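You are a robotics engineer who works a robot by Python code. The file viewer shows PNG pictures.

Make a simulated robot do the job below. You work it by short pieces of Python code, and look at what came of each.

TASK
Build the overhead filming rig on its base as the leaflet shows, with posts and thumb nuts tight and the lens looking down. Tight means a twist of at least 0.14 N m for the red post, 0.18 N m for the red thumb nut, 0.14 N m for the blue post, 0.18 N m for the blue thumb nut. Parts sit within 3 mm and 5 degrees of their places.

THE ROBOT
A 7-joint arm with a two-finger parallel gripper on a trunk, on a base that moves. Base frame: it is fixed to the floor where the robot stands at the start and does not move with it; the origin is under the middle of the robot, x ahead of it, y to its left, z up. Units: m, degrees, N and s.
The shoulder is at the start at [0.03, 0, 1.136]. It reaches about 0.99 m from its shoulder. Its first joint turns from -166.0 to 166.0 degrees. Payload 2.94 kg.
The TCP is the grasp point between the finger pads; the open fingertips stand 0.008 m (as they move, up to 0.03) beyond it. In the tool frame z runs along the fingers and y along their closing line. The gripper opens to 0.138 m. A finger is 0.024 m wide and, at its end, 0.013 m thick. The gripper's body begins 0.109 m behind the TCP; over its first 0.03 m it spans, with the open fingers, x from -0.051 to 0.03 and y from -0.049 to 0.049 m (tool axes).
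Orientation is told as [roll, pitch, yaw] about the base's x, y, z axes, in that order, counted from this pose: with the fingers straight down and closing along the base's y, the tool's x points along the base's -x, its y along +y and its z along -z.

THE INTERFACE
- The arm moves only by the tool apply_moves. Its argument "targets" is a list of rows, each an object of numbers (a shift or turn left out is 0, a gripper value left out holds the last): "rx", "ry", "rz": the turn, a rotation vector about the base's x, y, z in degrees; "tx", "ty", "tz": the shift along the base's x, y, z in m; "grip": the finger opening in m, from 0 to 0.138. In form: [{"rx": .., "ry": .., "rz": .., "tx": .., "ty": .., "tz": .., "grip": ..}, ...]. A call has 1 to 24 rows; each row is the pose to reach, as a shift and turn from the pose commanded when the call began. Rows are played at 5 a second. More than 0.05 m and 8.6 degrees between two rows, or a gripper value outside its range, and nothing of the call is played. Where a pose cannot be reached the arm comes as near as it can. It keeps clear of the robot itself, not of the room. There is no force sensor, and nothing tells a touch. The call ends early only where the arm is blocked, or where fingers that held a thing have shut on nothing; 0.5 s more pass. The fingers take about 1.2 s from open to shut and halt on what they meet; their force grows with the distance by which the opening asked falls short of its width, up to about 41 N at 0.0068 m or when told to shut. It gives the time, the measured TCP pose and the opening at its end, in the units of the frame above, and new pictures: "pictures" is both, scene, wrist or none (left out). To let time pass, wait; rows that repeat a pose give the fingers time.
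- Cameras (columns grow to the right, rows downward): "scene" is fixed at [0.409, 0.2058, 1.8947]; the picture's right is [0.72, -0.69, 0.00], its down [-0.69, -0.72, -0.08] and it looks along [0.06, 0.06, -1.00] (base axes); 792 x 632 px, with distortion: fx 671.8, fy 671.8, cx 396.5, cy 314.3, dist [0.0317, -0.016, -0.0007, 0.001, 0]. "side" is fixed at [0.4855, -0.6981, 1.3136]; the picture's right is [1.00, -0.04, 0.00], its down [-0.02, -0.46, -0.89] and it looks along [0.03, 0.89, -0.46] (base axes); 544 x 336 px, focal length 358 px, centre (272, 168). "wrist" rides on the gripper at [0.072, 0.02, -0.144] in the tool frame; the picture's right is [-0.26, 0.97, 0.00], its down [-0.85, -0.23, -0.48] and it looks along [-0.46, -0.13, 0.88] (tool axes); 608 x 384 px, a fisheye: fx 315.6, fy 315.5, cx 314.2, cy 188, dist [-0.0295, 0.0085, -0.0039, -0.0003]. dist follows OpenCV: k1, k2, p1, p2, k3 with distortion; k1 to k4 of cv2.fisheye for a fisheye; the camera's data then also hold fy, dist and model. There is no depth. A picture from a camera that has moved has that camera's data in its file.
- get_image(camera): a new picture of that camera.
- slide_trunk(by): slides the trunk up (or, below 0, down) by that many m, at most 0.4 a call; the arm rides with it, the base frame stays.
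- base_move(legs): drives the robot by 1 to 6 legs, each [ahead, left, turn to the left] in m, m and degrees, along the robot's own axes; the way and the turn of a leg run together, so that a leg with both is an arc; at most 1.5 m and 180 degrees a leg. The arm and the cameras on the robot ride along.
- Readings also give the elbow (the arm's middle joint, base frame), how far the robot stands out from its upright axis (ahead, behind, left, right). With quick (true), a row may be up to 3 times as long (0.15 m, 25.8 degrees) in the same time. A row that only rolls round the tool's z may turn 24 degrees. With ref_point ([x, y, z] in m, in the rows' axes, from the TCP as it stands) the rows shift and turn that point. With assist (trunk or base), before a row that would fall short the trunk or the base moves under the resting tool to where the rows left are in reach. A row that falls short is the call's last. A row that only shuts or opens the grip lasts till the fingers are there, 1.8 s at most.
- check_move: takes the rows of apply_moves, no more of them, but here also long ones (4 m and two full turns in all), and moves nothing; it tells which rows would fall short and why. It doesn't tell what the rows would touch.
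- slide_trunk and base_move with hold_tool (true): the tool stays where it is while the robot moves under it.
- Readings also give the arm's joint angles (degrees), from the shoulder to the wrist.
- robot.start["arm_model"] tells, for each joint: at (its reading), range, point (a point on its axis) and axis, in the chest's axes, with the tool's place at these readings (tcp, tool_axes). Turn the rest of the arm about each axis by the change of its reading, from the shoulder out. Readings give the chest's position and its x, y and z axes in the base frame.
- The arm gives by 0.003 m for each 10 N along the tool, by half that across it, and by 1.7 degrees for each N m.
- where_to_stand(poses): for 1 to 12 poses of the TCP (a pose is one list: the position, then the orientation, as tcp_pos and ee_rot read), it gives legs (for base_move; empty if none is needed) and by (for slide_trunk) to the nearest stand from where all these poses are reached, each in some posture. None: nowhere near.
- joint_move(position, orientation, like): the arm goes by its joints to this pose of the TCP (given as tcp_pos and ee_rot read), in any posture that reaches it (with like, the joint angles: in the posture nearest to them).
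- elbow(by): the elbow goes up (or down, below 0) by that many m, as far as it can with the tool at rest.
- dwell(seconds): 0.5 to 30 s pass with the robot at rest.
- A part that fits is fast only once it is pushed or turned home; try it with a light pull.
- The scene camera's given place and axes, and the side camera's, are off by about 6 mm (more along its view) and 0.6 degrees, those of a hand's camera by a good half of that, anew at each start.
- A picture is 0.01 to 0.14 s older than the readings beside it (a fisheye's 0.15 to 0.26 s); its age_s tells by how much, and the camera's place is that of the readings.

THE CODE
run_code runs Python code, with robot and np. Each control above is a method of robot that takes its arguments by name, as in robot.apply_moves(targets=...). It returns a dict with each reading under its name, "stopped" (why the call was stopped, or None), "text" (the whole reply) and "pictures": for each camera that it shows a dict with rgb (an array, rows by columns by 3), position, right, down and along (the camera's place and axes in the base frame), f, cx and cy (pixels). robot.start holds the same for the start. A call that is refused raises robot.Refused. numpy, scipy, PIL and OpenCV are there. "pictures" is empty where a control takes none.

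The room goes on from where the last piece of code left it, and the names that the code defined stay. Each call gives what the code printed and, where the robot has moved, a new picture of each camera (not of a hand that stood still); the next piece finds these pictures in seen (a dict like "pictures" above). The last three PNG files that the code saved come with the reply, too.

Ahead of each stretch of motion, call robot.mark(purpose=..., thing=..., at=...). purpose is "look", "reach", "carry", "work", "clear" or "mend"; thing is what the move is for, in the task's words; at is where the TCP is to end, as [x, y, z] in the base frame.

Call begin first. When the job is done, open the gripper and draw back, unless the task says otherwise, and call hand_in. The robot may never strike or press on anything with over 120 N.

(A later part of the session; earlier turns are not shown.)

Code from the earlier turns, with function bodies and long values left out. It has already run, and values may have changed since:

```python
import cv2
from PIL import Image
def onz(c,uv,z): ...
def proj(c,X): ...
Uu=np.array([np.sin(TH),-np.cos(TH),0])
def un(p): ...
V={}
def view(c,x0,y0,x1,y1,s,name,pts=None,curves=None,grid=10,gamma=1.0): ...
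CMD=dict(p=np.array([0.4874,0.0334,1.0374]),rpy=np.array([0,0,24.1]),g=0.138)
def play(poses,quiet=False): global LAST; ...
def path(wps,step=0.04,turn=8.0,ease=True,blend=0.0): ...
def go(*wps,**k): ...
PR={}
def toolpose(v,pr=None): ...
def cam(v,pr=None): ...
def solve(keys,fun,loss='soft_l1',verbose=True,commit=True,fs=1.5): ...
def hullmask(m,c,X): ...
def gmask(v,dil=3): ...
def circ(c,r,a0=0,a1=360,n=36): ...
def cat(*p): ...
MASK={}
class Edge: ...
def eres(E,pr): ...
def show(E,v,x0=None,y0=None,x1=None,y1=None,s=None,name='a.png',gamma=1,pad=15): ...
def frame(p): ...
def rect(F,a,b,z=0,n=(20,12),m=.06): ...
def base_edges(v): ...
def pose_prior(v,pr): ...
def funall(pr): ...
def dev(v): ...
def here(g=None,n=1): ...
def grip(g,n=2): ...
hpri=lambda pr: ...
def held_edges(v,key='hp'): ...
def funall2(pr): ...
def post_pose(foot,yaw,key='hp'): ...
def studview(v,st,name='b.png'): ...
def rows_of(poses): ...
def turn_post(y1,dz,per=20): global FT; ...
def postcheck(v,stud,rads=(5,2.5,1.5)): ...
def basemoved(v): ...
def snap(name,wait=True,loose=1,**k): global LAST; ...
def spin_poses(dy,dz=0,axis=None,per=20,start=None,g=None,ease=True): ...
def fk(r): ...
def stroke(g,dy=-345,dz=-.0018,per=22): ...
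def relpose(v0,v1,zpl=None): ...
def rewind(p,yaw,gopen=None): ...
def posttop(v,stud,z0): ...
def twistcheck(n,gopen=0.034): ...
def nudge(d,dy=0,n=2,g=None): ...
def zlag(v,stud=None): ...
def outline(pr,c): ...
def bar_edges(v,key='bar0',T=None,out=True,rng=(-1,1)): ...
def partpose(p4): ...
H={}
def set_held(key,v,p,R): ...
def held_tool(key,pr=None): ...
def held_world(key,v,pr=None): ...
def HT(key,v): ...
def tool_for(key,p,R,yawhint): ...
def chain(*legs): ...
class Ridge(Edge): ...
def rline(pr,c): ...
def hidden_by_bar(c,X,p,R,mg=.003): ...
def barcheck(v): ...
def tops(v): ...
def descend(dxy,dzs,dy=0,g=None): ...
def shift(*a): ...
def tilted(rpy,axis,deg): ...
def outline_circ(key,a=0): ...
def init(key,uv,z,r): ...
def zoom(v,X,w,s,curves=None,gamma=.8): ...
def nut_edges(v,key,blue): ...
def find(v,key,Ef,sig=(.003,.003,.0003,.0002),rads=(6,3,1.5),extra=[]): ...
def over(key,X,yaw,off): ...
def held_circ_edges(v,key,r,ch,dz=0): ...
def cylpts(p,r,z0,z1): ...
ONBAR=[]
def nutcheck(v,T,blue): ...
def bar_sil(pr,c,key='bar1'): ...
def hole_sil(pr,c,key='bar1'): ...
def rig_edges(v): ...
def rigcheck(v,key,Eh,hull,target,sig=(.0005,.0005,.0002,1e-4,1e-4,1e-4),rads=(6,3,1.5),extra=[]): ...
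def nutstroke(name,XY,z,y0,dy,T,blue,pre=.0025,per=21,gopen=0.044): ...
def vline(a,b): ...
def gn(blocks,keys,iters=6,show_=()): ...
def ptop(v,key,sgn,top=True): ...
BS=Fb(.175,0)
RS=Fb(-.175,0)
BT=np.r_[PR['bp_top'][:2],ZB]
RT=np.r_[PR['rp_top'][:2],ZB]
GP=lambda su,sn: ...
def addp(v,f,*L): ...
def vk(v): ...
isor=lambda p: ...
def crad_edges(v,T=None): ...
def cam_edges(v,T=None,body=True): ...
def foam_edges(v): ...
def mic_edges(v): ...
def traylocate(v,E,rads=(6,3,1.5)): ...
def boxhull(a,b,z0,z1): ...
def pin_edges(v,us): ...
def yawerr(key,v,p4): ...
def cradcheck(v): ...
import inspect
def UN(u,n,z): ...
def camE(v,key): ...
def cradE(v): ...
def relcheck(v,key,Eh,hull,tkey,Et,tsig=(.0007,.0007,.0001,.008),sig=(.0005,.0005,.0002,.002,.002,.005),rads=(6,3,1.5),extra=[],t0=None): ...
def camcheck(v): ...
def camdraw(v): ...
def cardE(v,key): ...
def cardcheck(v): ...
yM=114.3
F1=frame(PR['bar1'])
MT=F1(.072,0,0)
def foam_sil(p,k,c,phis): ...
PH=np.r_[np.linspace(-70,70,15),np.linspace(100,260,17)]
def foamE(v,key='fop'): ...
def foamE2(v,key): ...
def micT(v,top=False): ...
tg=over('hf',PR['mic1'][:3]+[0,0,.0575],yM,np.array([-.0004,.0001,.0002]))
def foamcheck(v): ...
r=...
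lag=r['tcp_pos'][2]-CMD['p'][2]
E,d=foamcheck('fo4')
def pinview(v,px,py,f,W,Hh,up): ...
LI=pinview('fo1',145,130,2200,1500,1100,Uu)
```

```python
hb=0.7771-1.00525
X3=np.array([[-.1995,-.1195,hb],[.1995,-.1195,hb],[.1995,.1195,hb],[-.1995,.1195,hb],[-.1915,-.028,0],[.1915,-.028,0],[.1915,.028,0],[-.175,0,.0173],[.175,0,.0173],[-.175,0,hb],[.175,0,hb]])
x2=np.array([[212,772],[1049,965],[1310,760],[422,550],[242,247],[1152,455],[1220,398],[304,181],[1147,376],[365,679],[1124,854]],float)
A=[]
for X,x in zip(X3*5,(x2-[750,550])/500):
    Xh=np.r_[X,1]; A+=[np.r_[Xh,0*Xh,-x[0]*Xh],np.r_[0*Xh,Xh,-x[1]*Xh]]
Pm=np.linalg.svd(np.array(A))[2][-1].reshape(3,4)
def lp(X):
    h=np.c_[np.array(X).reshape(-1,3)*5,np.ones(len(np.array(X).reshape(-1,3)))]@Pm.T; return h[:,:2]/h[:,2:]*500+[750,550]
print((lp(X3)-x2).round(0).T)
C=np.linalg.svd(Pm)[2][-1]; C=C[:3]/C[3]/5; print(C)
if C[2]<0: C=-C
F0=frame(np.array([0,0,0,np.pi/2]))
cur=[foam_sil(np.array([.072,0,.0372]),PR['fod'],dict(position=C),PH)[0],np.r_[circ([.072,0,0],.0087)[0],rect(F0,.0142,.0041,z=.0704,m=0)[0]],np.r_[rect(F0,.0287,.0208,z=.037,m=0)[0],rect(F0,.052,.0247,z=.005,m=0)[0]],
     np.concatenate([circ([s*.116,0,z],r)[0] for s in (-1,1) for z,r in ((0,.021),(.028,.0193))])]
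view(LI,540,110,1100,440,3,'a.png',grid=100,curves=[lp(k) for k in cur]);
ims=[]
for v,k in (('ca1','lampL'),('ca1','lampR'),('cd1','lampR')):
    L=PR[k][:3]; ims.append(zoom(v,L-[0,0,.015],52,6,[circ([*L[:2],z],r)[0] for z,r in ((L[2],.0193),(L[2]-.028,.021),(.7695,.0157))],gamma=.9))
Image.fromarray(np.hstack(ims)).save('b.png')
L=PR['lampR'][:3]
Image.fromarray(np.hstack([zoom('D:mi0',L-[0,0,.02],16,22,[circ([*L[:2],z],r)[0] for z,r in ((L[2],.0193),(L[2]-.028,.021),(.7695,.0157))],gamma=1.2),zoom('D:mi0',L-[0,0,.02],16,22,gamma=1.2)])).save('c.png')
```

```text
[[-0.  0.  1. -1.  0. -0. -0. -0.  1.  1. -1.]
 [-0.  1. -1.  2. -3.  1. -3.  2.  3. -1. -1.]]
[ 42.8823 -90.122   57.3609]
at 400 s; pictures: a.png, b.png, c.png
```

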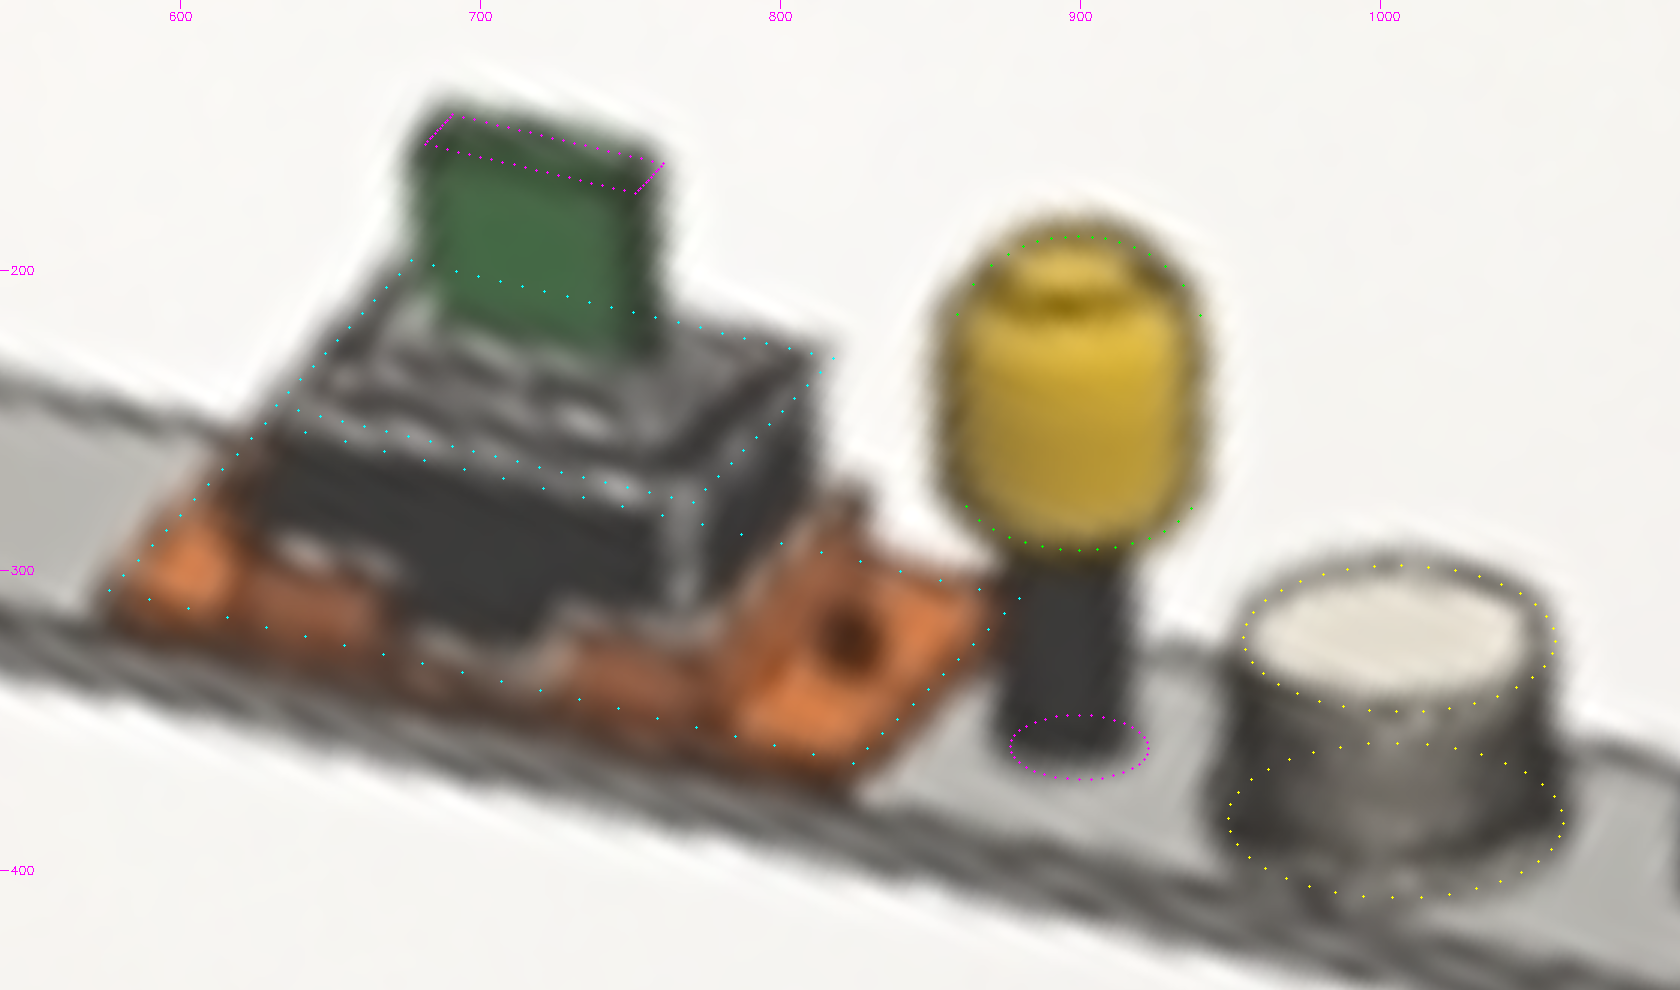

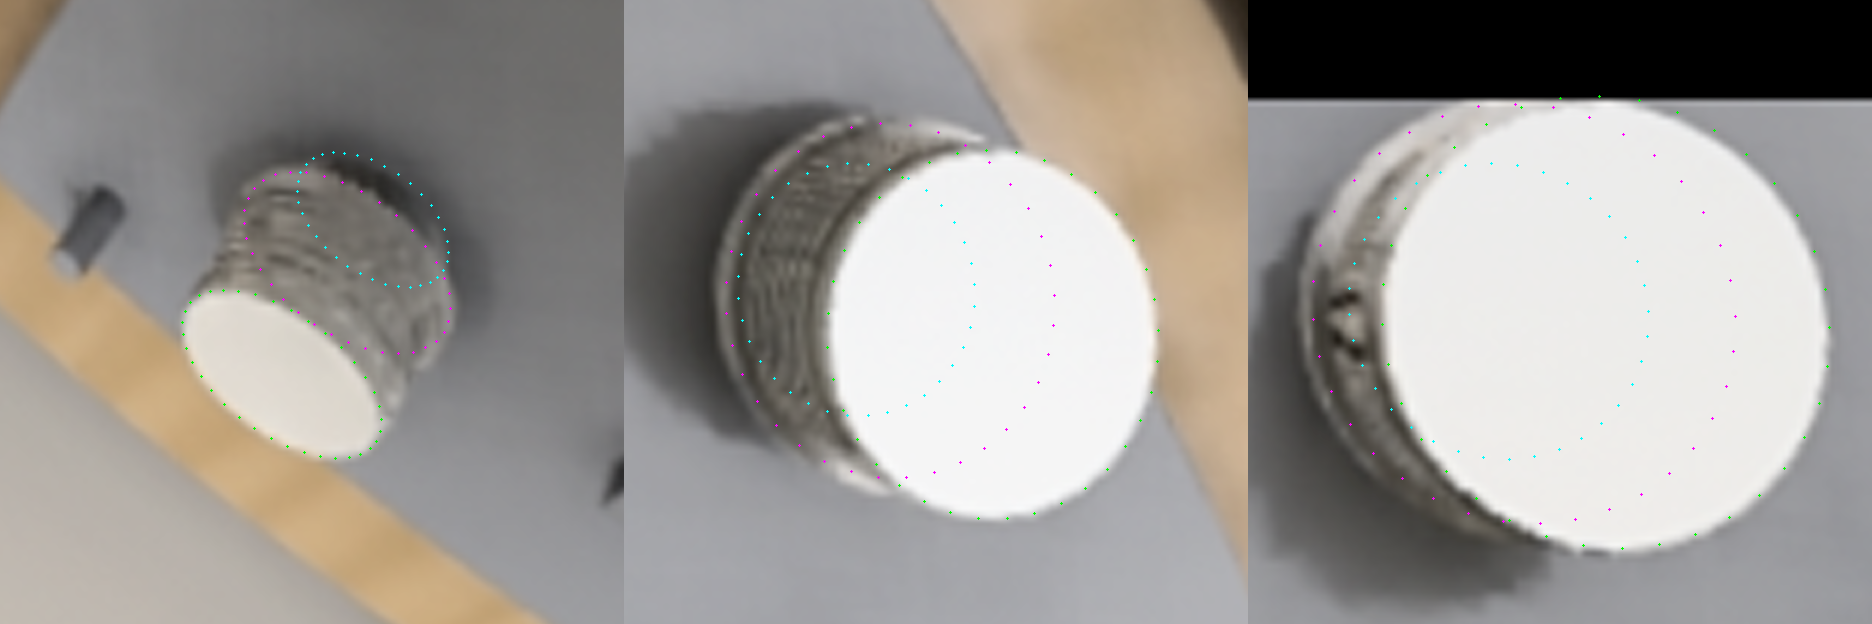

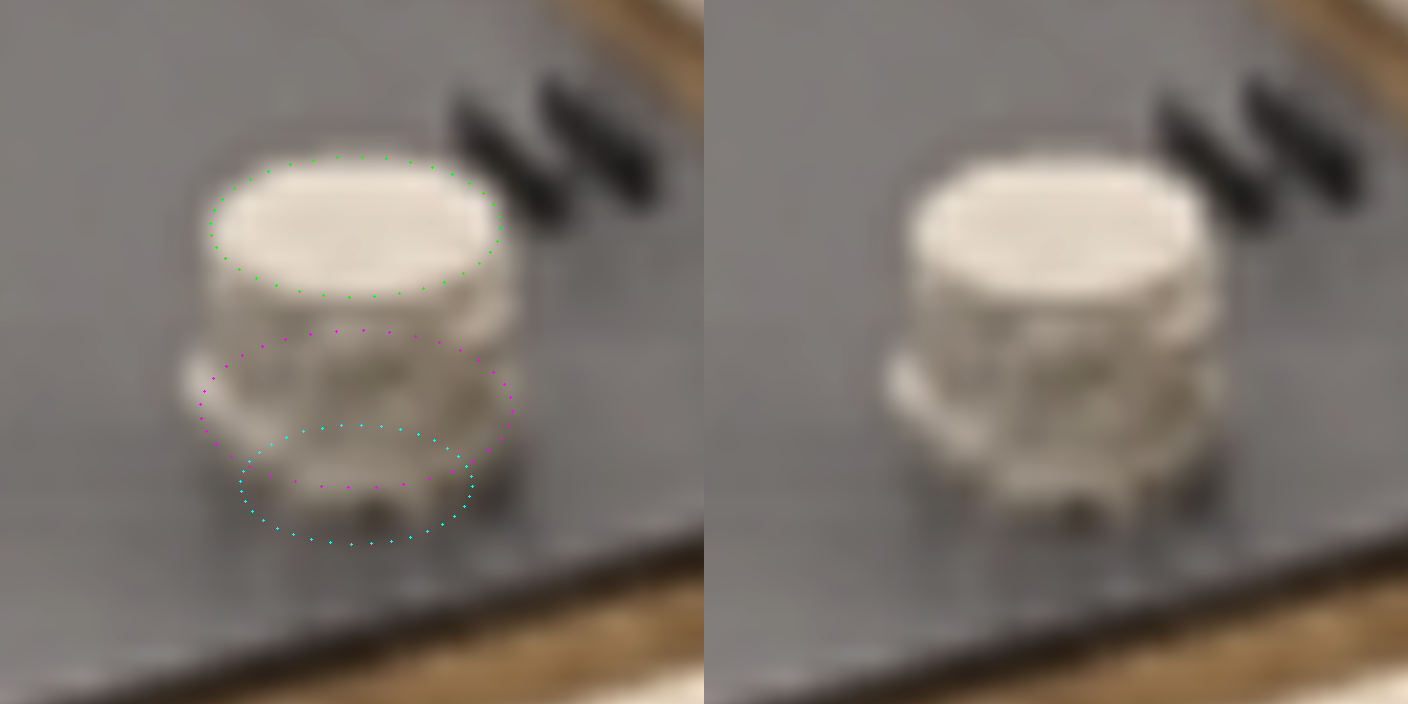

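```python
zs=toolpose('fo4')[0][2]; dz=zs+.0008-CMD['p'][2]
descend([0,0],(dz*.5,dz*.85,dz))
snap('fo5',loose=3)
E,d=foamcheck('fo5')
print('finger',shift(V['fo4']['D']['rgb'],V['fo5']['D']['rgb'],376,108,410,138),'mic',shift(V['fo4']['D']['rgb'],V['fo5']['D']['rgb'],377,152,391,163))
```

```text
t 400.9 cmd [ 0.7303 -0.0673  1.0774] [  0.    0.  114.3] err mm [-0.8  0.1 -0.9] deg [0.  0.  0.2] open 0.0312 q7 -124.9 chz 1.1358
fo5 err mm [-0.7  0.2 -0.9] deg [0.  0.  0.2] z 1.0765 open 0.0312
fo5 dev [-0.33 -0.61 -0.65] [ 0.13 -0.09  0.29] inhand [-1.1 -0.1 33.9] [-0. -0.  0.] [35, 0, 0, 21, 0, 0, 37, 22, 20, 23] rms 0.82
   target rel bar un [72.26 -0.41  0.  ] -0.03
   part - target xyz [-0.17  0.04 37.63] un [-0.1  -0.14]
   rot err [0.18 0.06 0.27]
finger (array([ 0.18, -0.02]), 0.994) mic (array([ 0.04, -0.04]), 0.998)
at 401 s; pictures: scene, wrist, side, a.png
```

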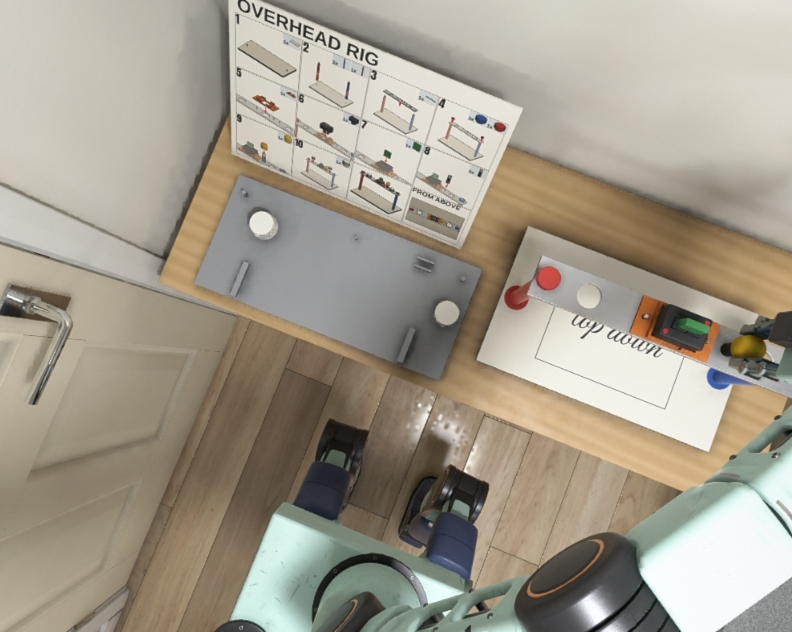

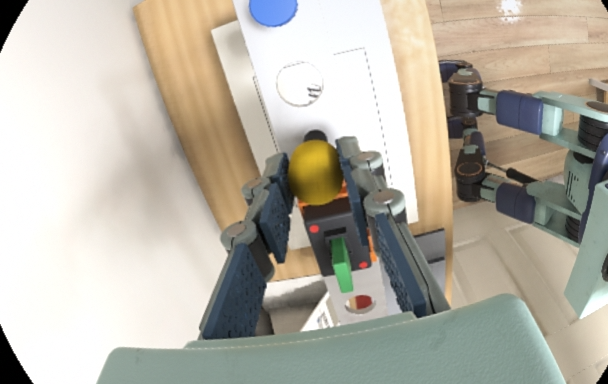

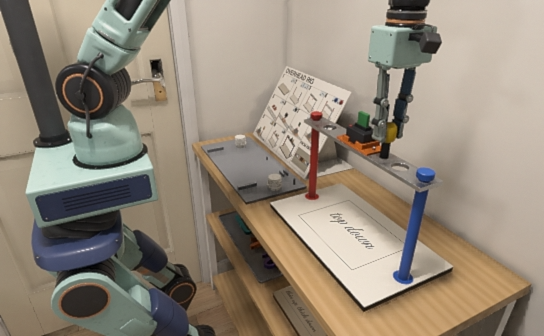

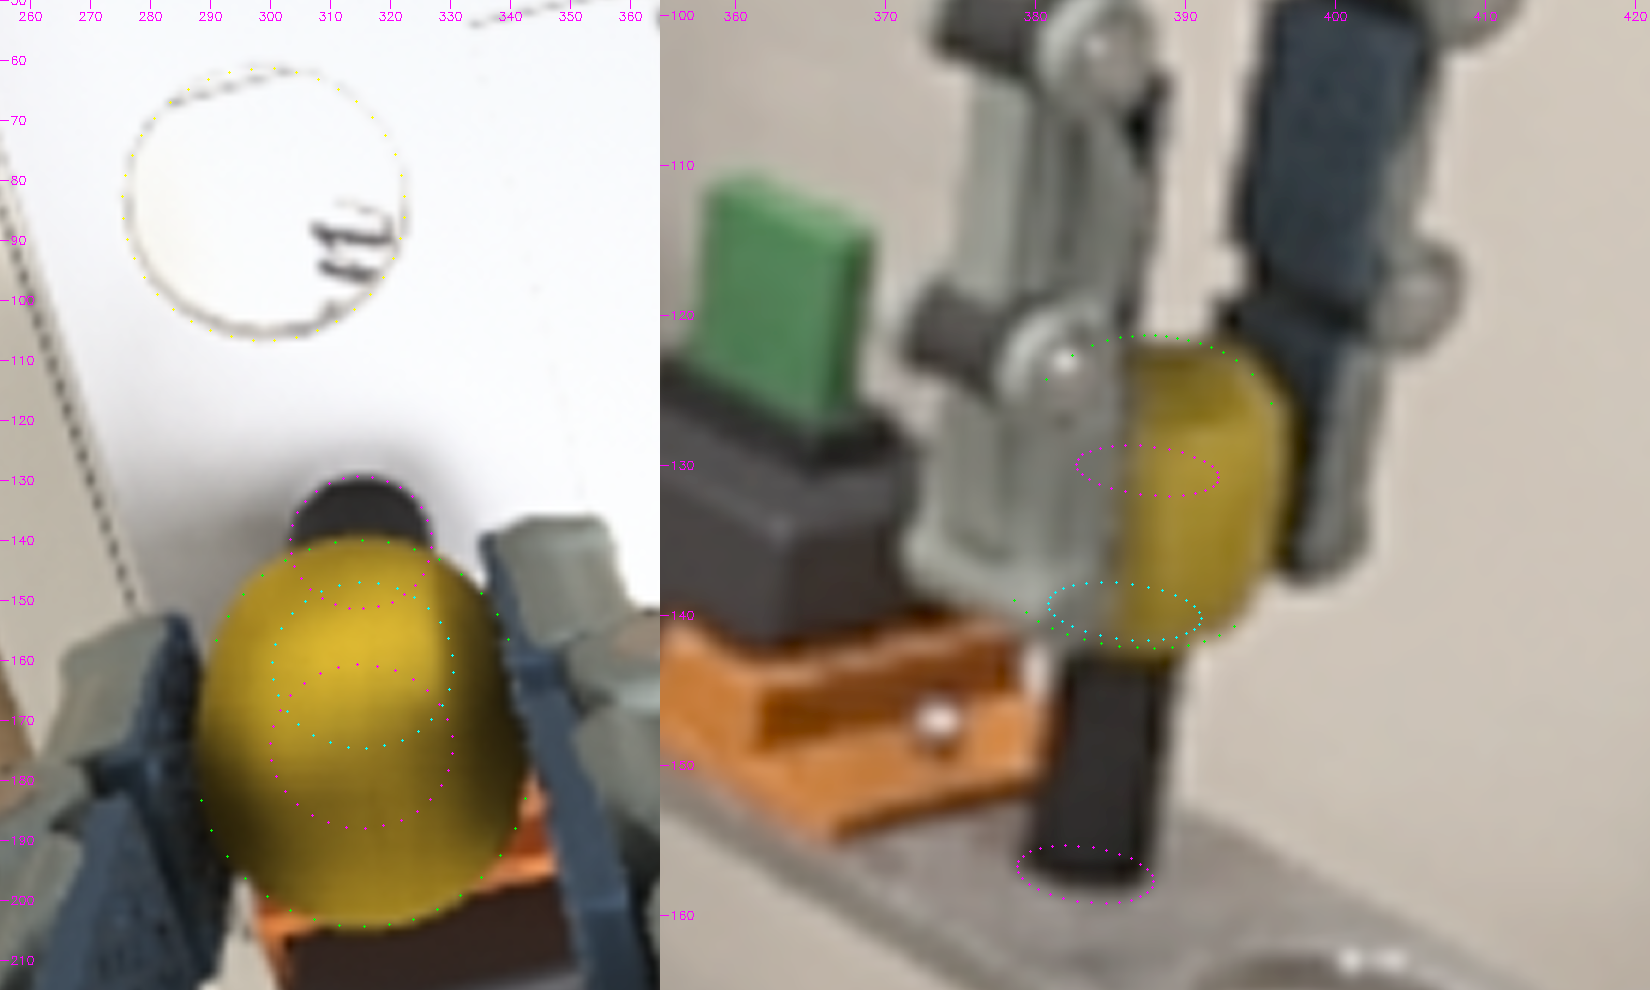

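```python
robot.mark(purpose="clear",thing="foam cover",at=[CMD['p'][0],CMD['p'][1],1.11])
p0=CMD['p'].copy()
play(here(.058,1)+[(p0+[0,0,.012],CMD['rpy'],None)])
ONBAR.append(cylpts(PR['mic2'][:3],.0165,.036,.073))
LP=PR['lampR'][:3]; yL=90.
hov=np.r_[(LP-[0,.0002,0])[:2],.858]
robot.mark(purpose="reach",thing="lamp",at=[hov[0],hov[1],.820])
P=path([(np.r_[CMD['p'][:2],1.132],yM,None),(UN(.25,.615,1.128),108,None),(UN(.03,.568,1.085),yL+2,None),(np.r_[hov[:2],.98],yL,None),(hov,yL,None)],blend=.04)
for p in P: print(un(p[0]).round(3),p[1][2].round())
play(P)
snap('la0')
def lampE(v,key): return [Edge(v,lambda pr,c:circ(pr[key][:3],pr[key][3],n=40),chan=[.33]*3,pol=-1,thr=6)]
E,d=find('la0','lampR',lampE)
show(E,'la0',255,90,375,210,7)
view(cam('D:la0'),325,100,415,175,10,'b.png',gamma=.7,curves=[proj(cam('D'),foam_sil(MT+[0,0,.0372],PR['fod'],cam('D'),PH)[0])]);
```

```text
t 402.6 cmd [ 0.7303 -0.0673  1.0894] [  0.    0.  114.3] err mm [ 1.1  1.1 -0.2] deg [ 0.04 -0.09  0.2 ] open 0.0584 q7 -124.7 chz 1.136
[0.364 0.637 1.111] 114.0
[0.335 0.631 1.131] 113.0
[0.296 0.624 1.13 ] 111.0
[0.257 0.616 1.127] 108.0
[0.219 0.608 1.122] 106.0
[0.181 0.6   1.114] 103.0
[0.143 0.592 1.107] 100.0
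[0.105 0.584 1.1  ] 97.0
[0.067 0.576 1.092] 95.0
[0.034 0.569 1.072] 92.0
[0.024 0.568 1.034] 91.0
[0.02  0.568 0.995] 90.0
[0.018 0.569 0.955] 90.0
[0.018 0.569 0.915] 90.0
[0.018 0.569 0.876] 90.0
[0.018 0.569 0.858] 90.0
t 406.3 cmd [0.5247 0.2197 0.858 ] [ 0.  0. 90.] err mm [-1.1  1.8 -1.3] deg [0.  0.  0.1] open 0.0584 q7 -59.5 chz 1.1363
la0 err mm [-1.2  1.8 -0.9] deg [ 0.  -0.1  0.1] z 0.8571 open 0.0584
v_la0 [ 0.6 -0.5  0.7  0.7 -0.  -0.1] +- [0.5 0.5 0.6 1.7 1.7 1.7]
tmp [524.2 220.8 809.4  19.2] +- [0.5 0.6 0.3 0.1]
rms 0.6553792537181463
dev [-0.63  1.33 -0.17] [ 0.04 -0.1   0.1 ] n [39]
rel tool [  0.1  -0.2 -48.5]
at 407 s; pictures: scene, wrist, side, a.png, b.png
```

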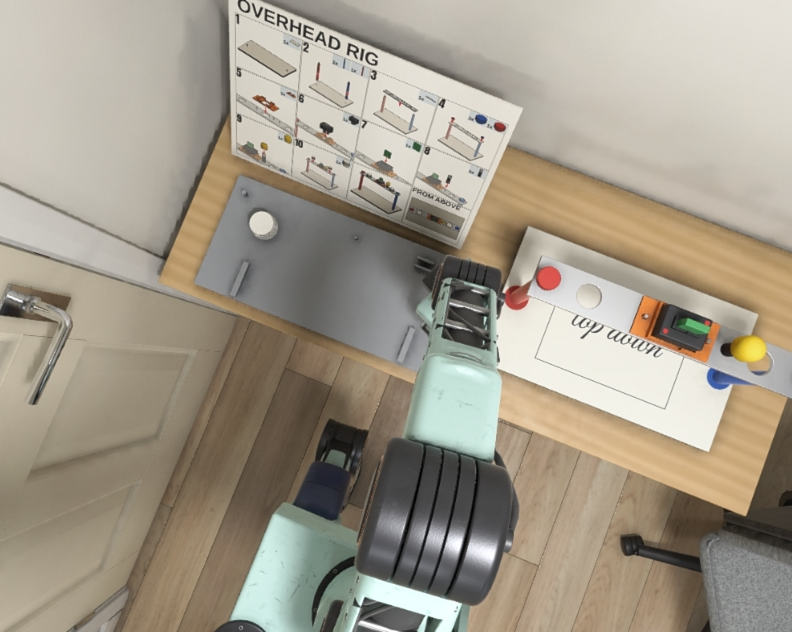

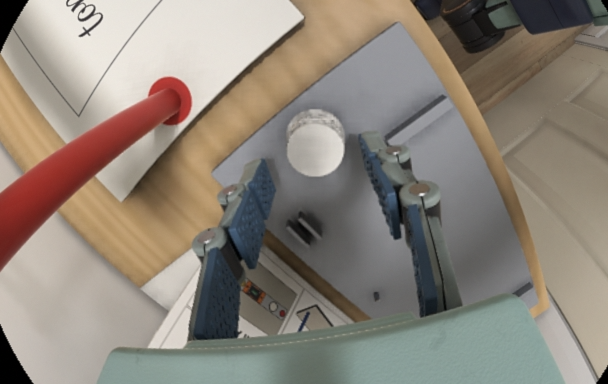

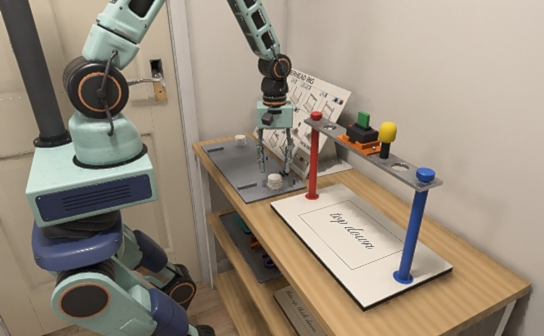

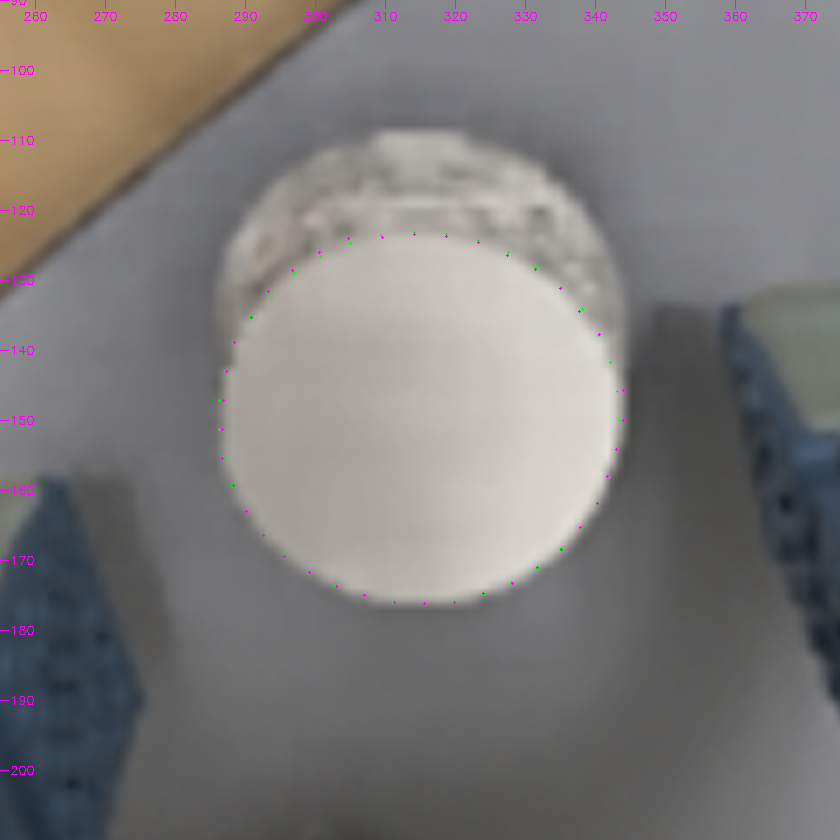

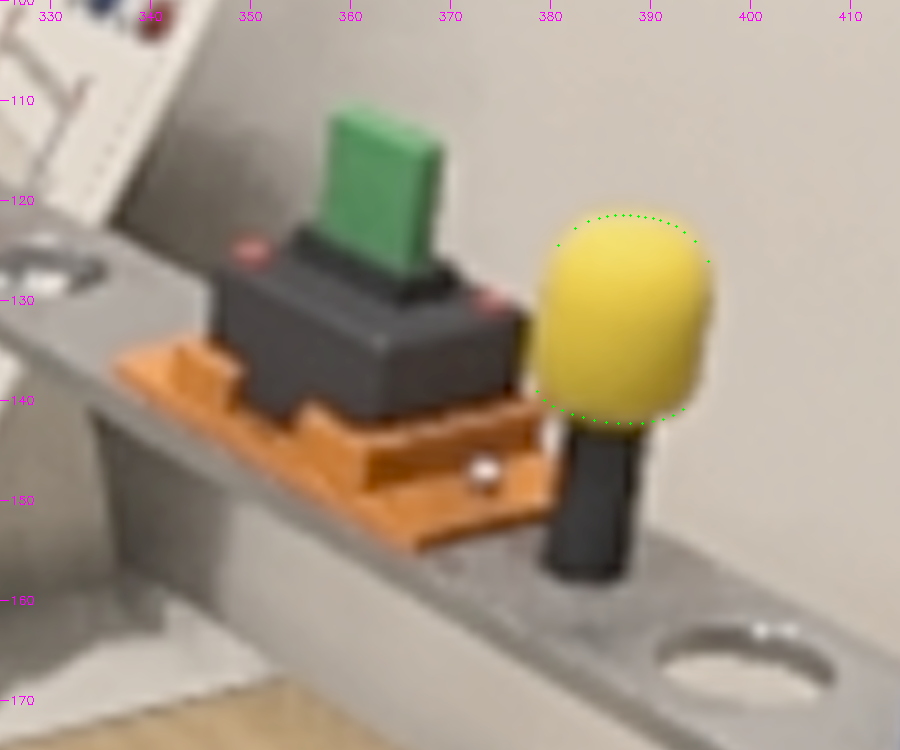

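```python
go((np.r_[(CMD['p']+d*.6)[:2],.820],yL,None),step=.018)
grip(0.0,3)
snap('la1',loose=2)
def lampE2(v,key):
    def f(pr,c):
        d=pr[key][:2]-c['position'][:2]; an=np.degrees(np.arctan2(d[1],d[0])); return cat(circ(pr[key][:3],pr[key][3],an-55,an+55,18),circ(pr[key][:3],pr[key][3],an+120,an+230,18))
    return [Edge(v,f,chan=[.33]*3,pol=-1,thr=6,nomask=True)]
E,d=find('la1','lampR',lampE2)
set_held('hl','la1',PR['tmp'][:3],partpose([0,0,0,np.radians(yL-90)])[1])
c=cam('la1'); L=PR['tmp'][:3]
view(c,260,105,375,220,8,'a.png',curves=[proj(c,circ(L-[0,0,z],r,n=48)[0]) for z,r in ((0,PR['tmp'][3]),(.028,.022),(.040,.0157))]);
```

```text
t 407.9 cmd [0.5248 0.2196 0.82  ] [ 0.  0. 90.] err mm [-0.4  1.1  0.7] deg [ 0.  -0.1  0.1] open 0.0584 q7 -59.3 chz 1.1363
t 409.1 cmd [0.5248 0.2196 0.82  ] [ 0.  0. 90.] err mm [-0.3  0.9  0.5] deg [ 0.  -0.1  0.1] open 0.0393 q7 -59.3 chz 1.1362
la1 err mm [-0.3  0.9  0.5] deg [ 0.  -0.1  0.1] z 0.8205 open 0.0393
v_la1 [ 0.  -0.  -0.1 -0.1 -1.3 -0. ] +- [0.5 0.5 0.5 2.3 2.4 2.3]
tmp [525.  219.6 809.4  19.3] +- [0.5 0.6 0.3 0.1]
rms 1.024742980541739
dev [-0.27  0.9   0.42] [-0.   -0.17  0.1 ] n [35]
rel tool [  0.5  -0.8 -11. ]
held hl [ 0.8 -0.4 11.1]
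at 410 s; pictures: scene, wrist, side, a.png
```

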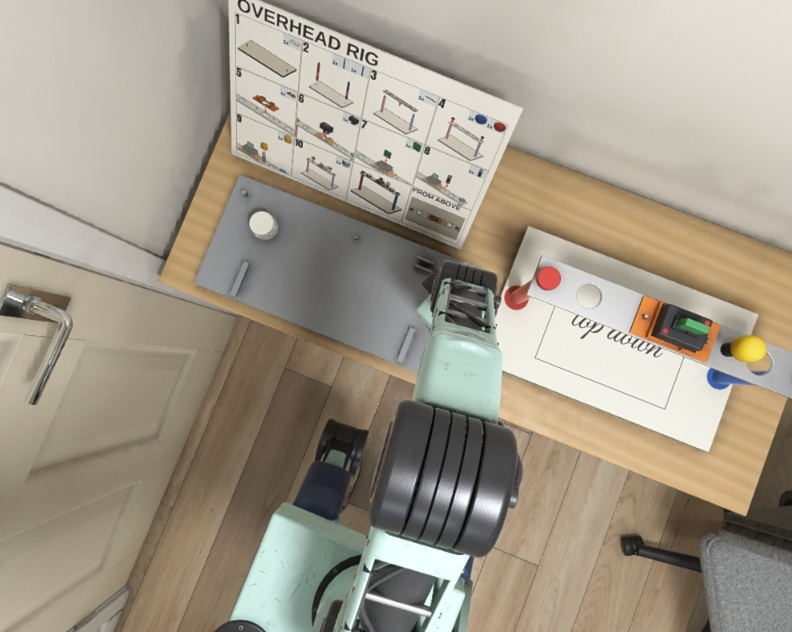

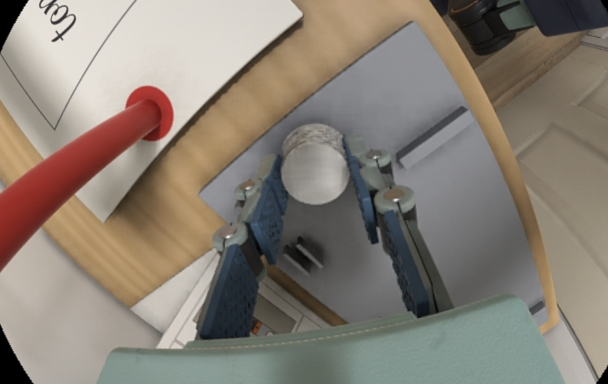

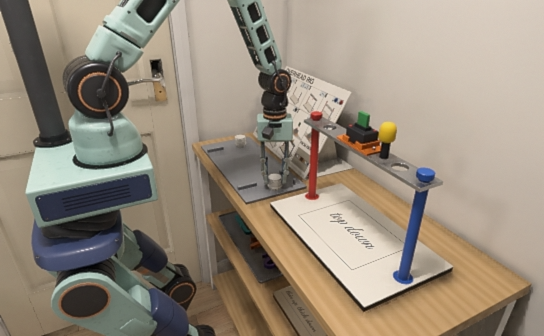

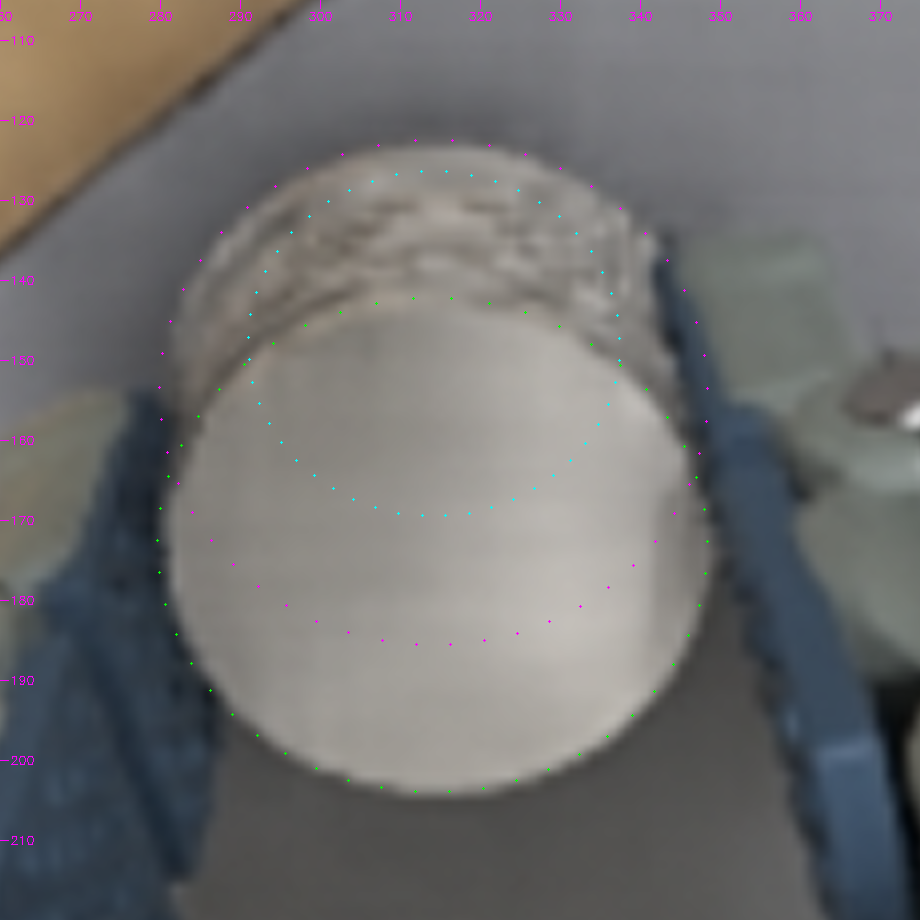

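```python
H['hl']=(np.array([.0006,0,.0111]),H['hl'][1])
LT=F1(.1159,0,0)
tg=over('hl',LT+[0,0,.040],yM,np.array([-.0002,-.0004,.0004])); print(tg,un(tg))
robot.mark(purpose="carry",thing="lamp",at=list(tg-[0,0,.012]))
p0=CMD['p'].copy(); ut,nt,_=un(tg)
P=chain(([(p0+[0,0,.016],CMD['rpy'],None)],dict(step=.016,ease=False)),
        ([(UN(.022,.555,1.075),yL,None),(UN(.2,.548,1.09),102,None),(UN(ut+.007,.548,1.085),yM,None),(UN(ut+.005,.595,1.08),yM,None)],dict(blend=.04)),
        ([(UN(ut+.001,nt,1.073),yM,None),(tg+[0,0,.005],yM,None)],dict(step=.014,blend=.008,ease=False)))
for p in P[5:]: print(un(p[0]).round(3))
ck=robot.check_move(targets=rows_of(P[:24]))['text']; print(len(P),ck)
```

```text
[ 0.7479 -0.1056  1.0559] [0.4062 0.6368 1.0559]
[0.021 0.559 1.011]
[0.023 0.556 1.049]
[0.048 0.554 1.075]
[0.086 0.552 1.08 ]
[0.124 0.551 1.084]
[0.162 0.549 1.087]
[0.201 0.548 1.089]
[0.239 0.548 1.089]
[0.278 0.548 1.088]
[0.316 0.548 1.087]
[0.354 0.548 1.086]
[0.393 0.55  1.085]
[0.412 0.578 1.082]
[0.411 0.595 1.08 ]
[0.41  0.608 1.078]
[0.409 0.621 1.076]
[0.407 0.633 1.073]
[0.406 0.637 1.061]
23 every row is in reach
at 410 s; pictures: scene, wrist, side
```

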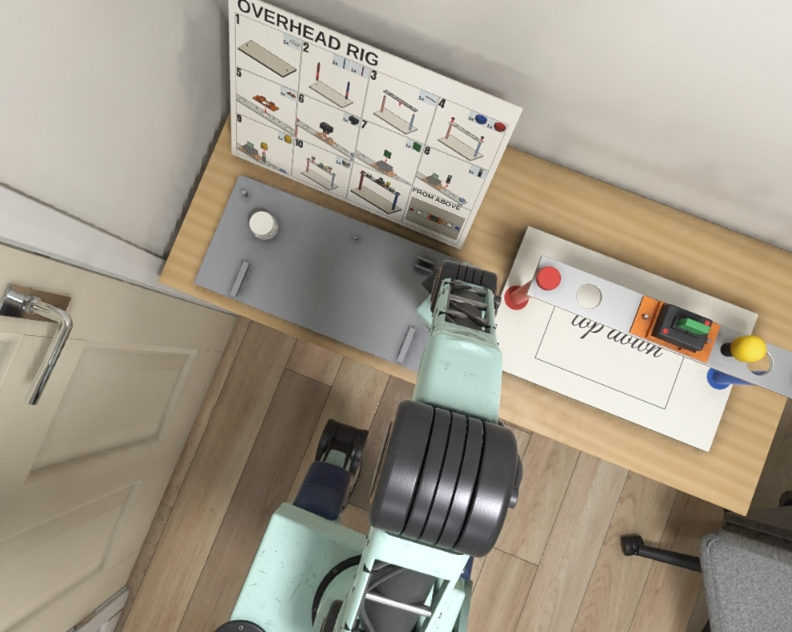

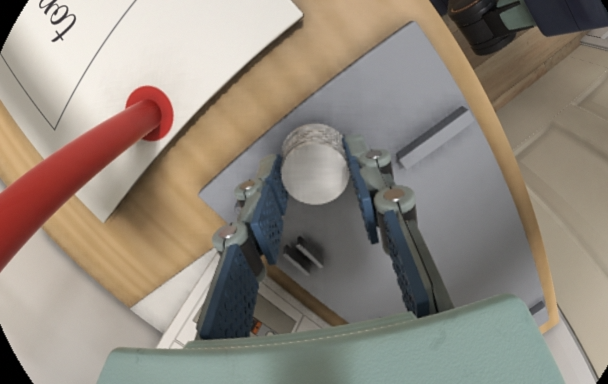

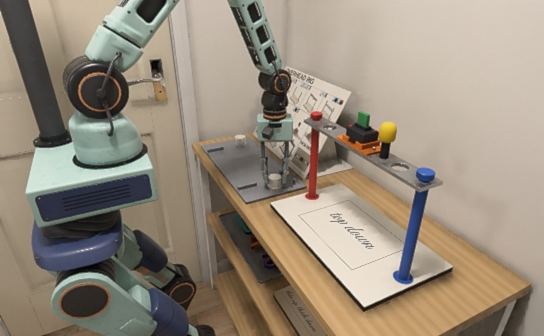

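```python
play(P)
snap('la2')
def lampcheck(v,LT,extra=[]):
    E,d=rigcheck(v,'hl',[],lambda p,R:cylpts(p,.0225,-.03,0),LT,extra=extra)
    c=cam(v); p=held_world('hl',v)[0]
    cur=[np.r_[circ(p,.0193,n=40)[0],circ(p-[0,0,.028],.022,n=40)[0]],circ(p-[0,0,.04],.0157,n=30)[0],circ(LT,.0164,n=40)[0]]
    a=view(c,255,50,365,215,6,None,gamma=1,curves=[proj(c,q) for q in cur])
    c=cam('D:'+v); x,y=proj(c,LT)[0].astype(int); b=view(c,x-22,y-30,x+23,y+15,22,None,gamma=1,curves=[proj(c,q) for q in cur])
    Image.fromarray(np.hstack([a,b])).save('a.png'); return E,d
PR['bn1']=np.r_[BT[:2],1.0225,.0148]; PR['rn1']=np.r_[RT[:2],1.0225,.0148]
E,d=lampcheck('la2',LT); show(E,'la2',130,0,480,330,3,name='b.png');
```

```text
t 414.6 cmd [ 0.7479 -0.1056  1.0609] [  0.    0.  114.3] err mm [ 1.   1.7 -0.1] deg [ 0.04 -0.09  0.1 ] open 0.0393 q7 -130.0 chz 1.1362
la2 err mm [0.7 1.5 0.3] deg [ 0.08 -0.18  0.1 ] z 1.0612 open 0.0393
la2 dev [-0.53  3.34  0.02] [-0.14 -0.38  0.32] inhand [ 0.6  0.  11.1] [0. 0. 0.] [37, 0, 0, 14, 0, 0, 39, 0] rms 0.71
   part - target xyz [-0.25  3.72 44.62] un [-3.49  1.31]
at 415 s; pictures: scene, wrist, side, a.png, b.png
```

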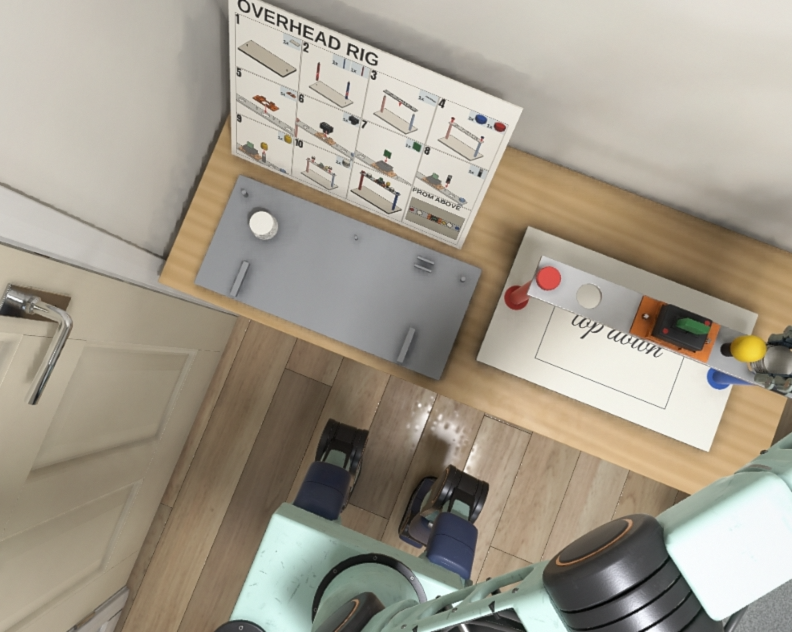

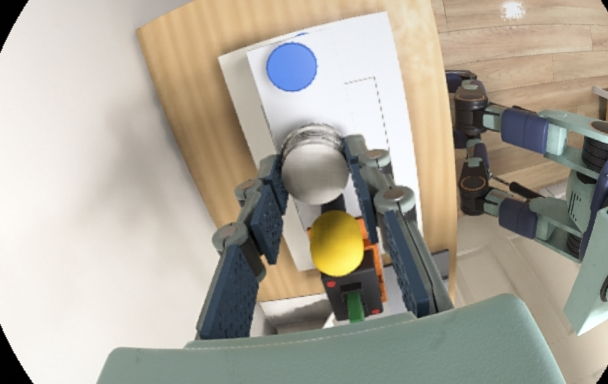

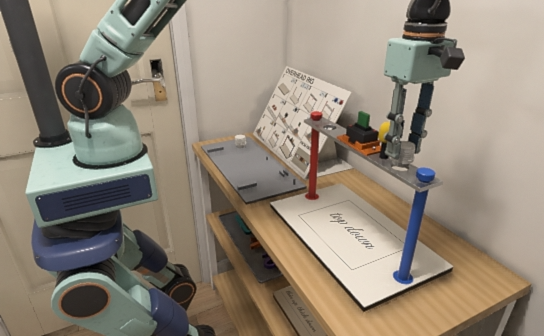

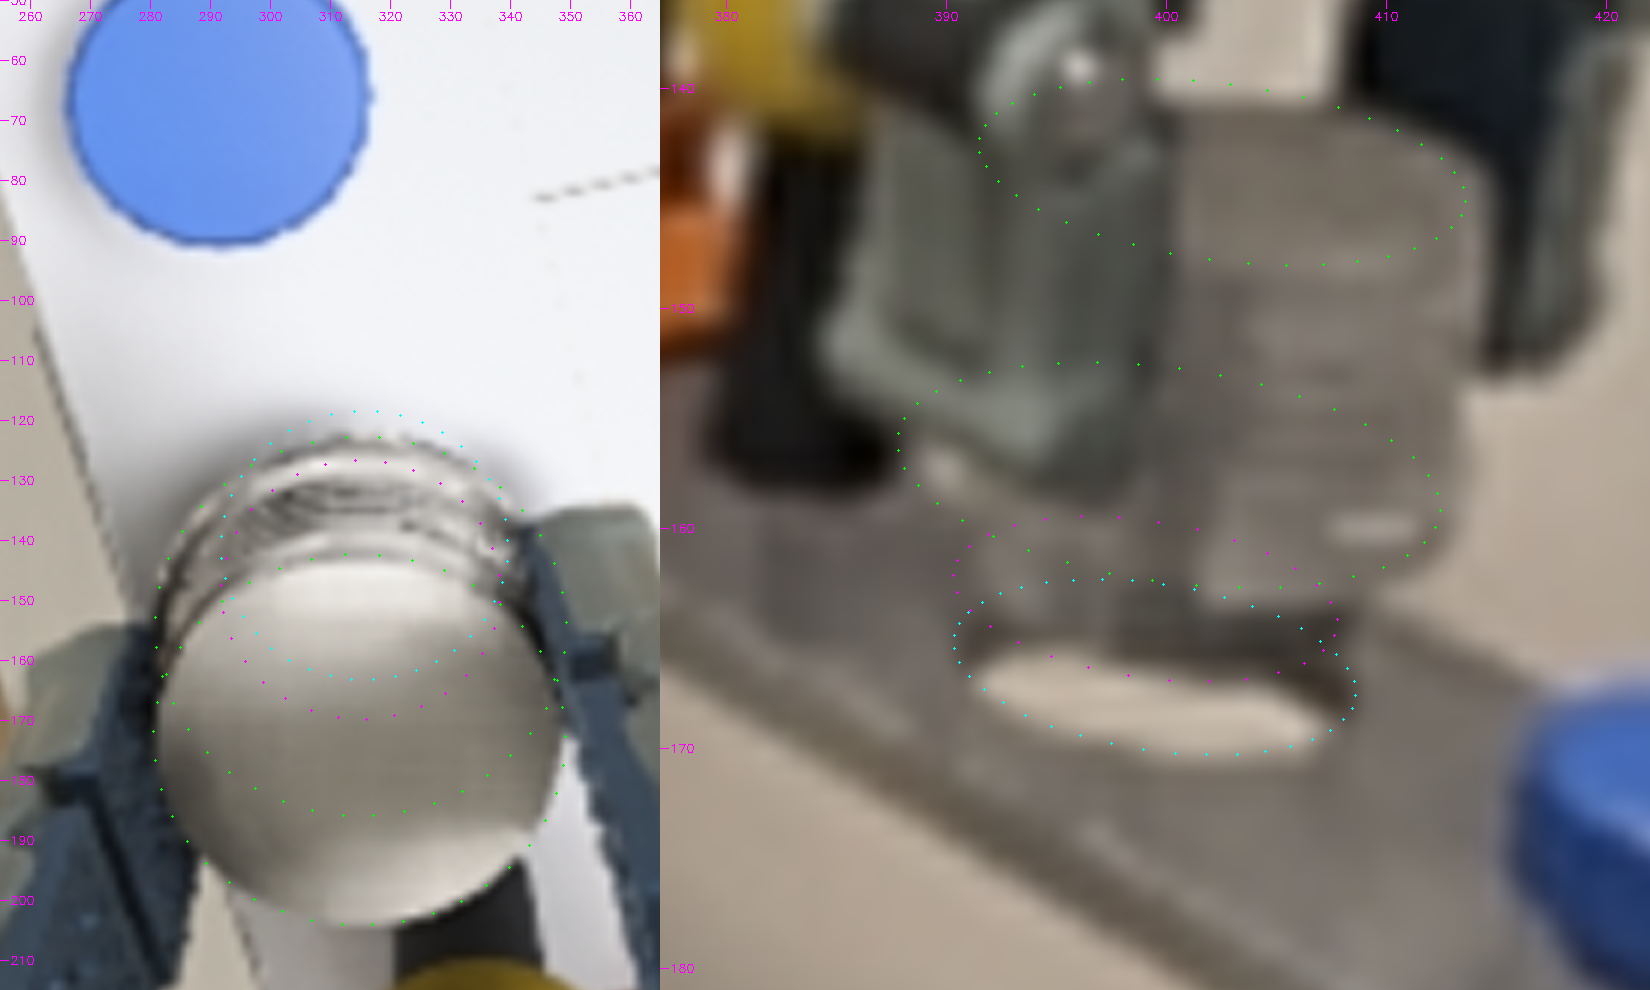

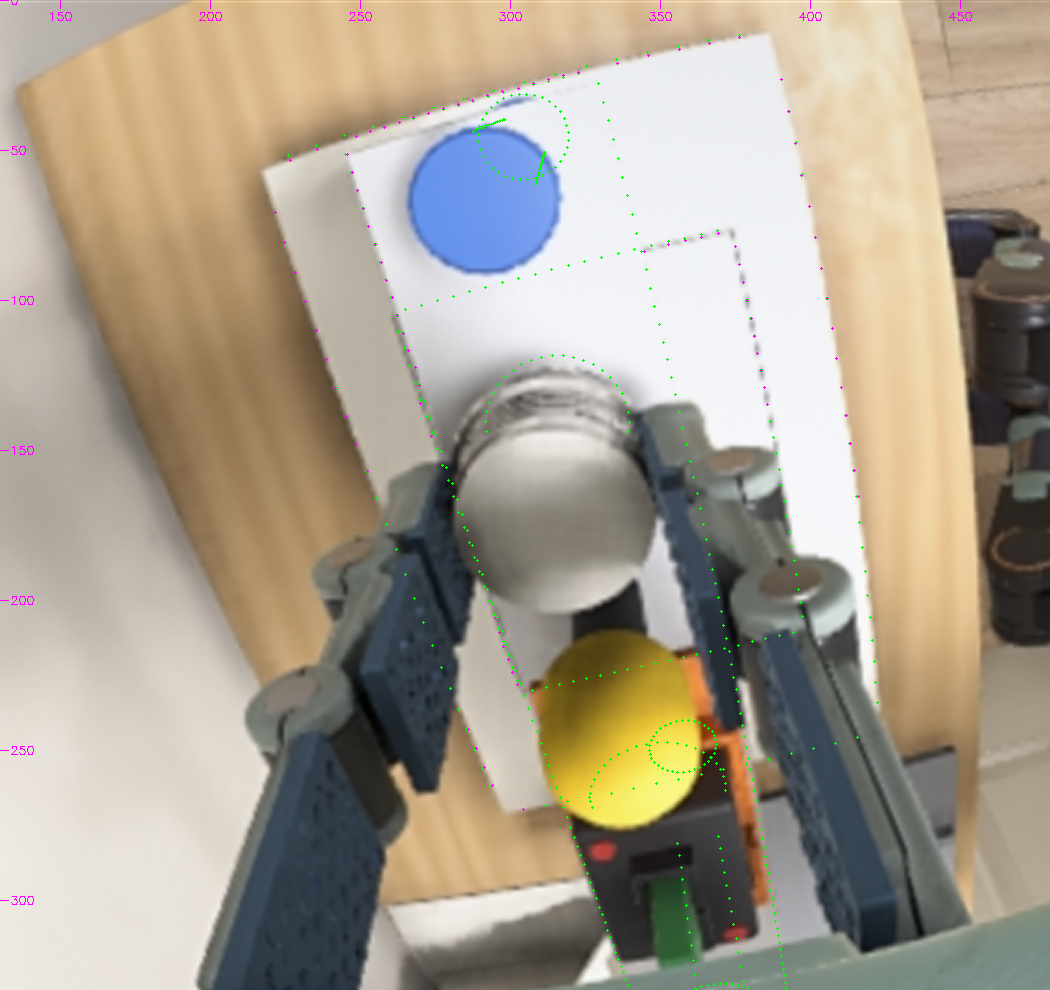

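```python
def nutE(v,key,ch): return [Edge(v,lambda pr,c:circ(pr[key][:3],pr[key][3],n=40),sig=.5,chan=ch,pol=-1,thr=10,nomask=True)]
def lampcheck(v,LT,extra):
    PR['v_'+v]=np.zeros(6); solve(['v_'+v],lambda pr:pose_prior(v,pr),verbose=False)
    m=gmask(v); c=cam(v)
    for X in [cylpts(held_world('hl',v)[0],.0225,-.03,0)]+ONBAR: hullmask(m,c,X)
    MASK[v]=cv2.dilate(m,np.ones((3,3),np.uint8))
    Eb,Er=rig_edges(v); Er+=extra
    for rad in (5,3,1.5):
        for e in Eb+Er: e.meas(rad)
        for e in Eb: e.ok&=~hidden_by_bar(cam(v),e.f(PR,cam(v))[0],*partpose(PR['bar1']),mg=.003)
        Er[0].ok&=np.abs((Er[0].f(PR,cam(v))[0]-PR['bar1'][:3])@Uu)<.185
        solve(['v_'+v],lambda pr:np.r_[eres(Eb+Er,pr),pose_prior(v,pr)],verbose=False)
    E=Eb+Er; c=cam(v); p=held_world('hl',v)[0]; d=p-LT
    print(v,'dev',*[x.round(2) for x in dev(v)],[int(e.ok.sum()) for e in E],'rms %.2f'%np.sqrt(np.mean(eres(E,PR)**2)),'\n   part - target',(d*1000).round(2),'un',(un(d)*1000).round(2)[:2])
    cur=[np.r_[circ(p,.0193,n=40)[0],circ(p-[0,0,.028],.022,n=40)[0]],circ(p-[0,0,.04],.0157,n=30)[0],circ(LT,.0164,n=40)[0]]
    a=view(c,250,25,390,325,3.3,None,gamma=1,curves=[proj(c,q) for q in cur]+[np.concatenate([proj(c,e.f(PR,c)[0]) for e in extra])],grid=50)
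    c=cam('D:'+v); x,y=proj(c,LT)[0].astype(int); b=view(c,x-22,y-30,x+23,y+15,22,None,gamma=1,curves=[proj(c,q) for q in cur])
    Image.fromarray(np.hstack([a[:989],b[:989]])).save('a.png'); return E,d
def ex1(v): return nutE(v,'bn1',[-1,0,1])+camE(v,'cam2')[:1]
PR['bn1']=np.r_[BT[:2],1.0215,.0150]
E,d=lampcheck('la2',LT,ex1('la2')); show(E,'la2',200,0,440,330,4,name='b.png');
print(un(BT-PR['bar1'][:3]),un(RT-PR['bar1'][:3]))
```

```text
la2 dev [ 1.19  0.38 -0.5 ] [ 0.07 -0.2   0.17] [37, 0, 0, 14, 0, 0, 20, 0, 40, 28] rms 0.56 
   part - target [ 1.43  0.79 44.1 ] un [-0.13  1.63]
[ 0.1744 -0.0003  0.    ] [-0.1754  0.      0.    ]
at 415 s; pictures: a.png, b.png
```

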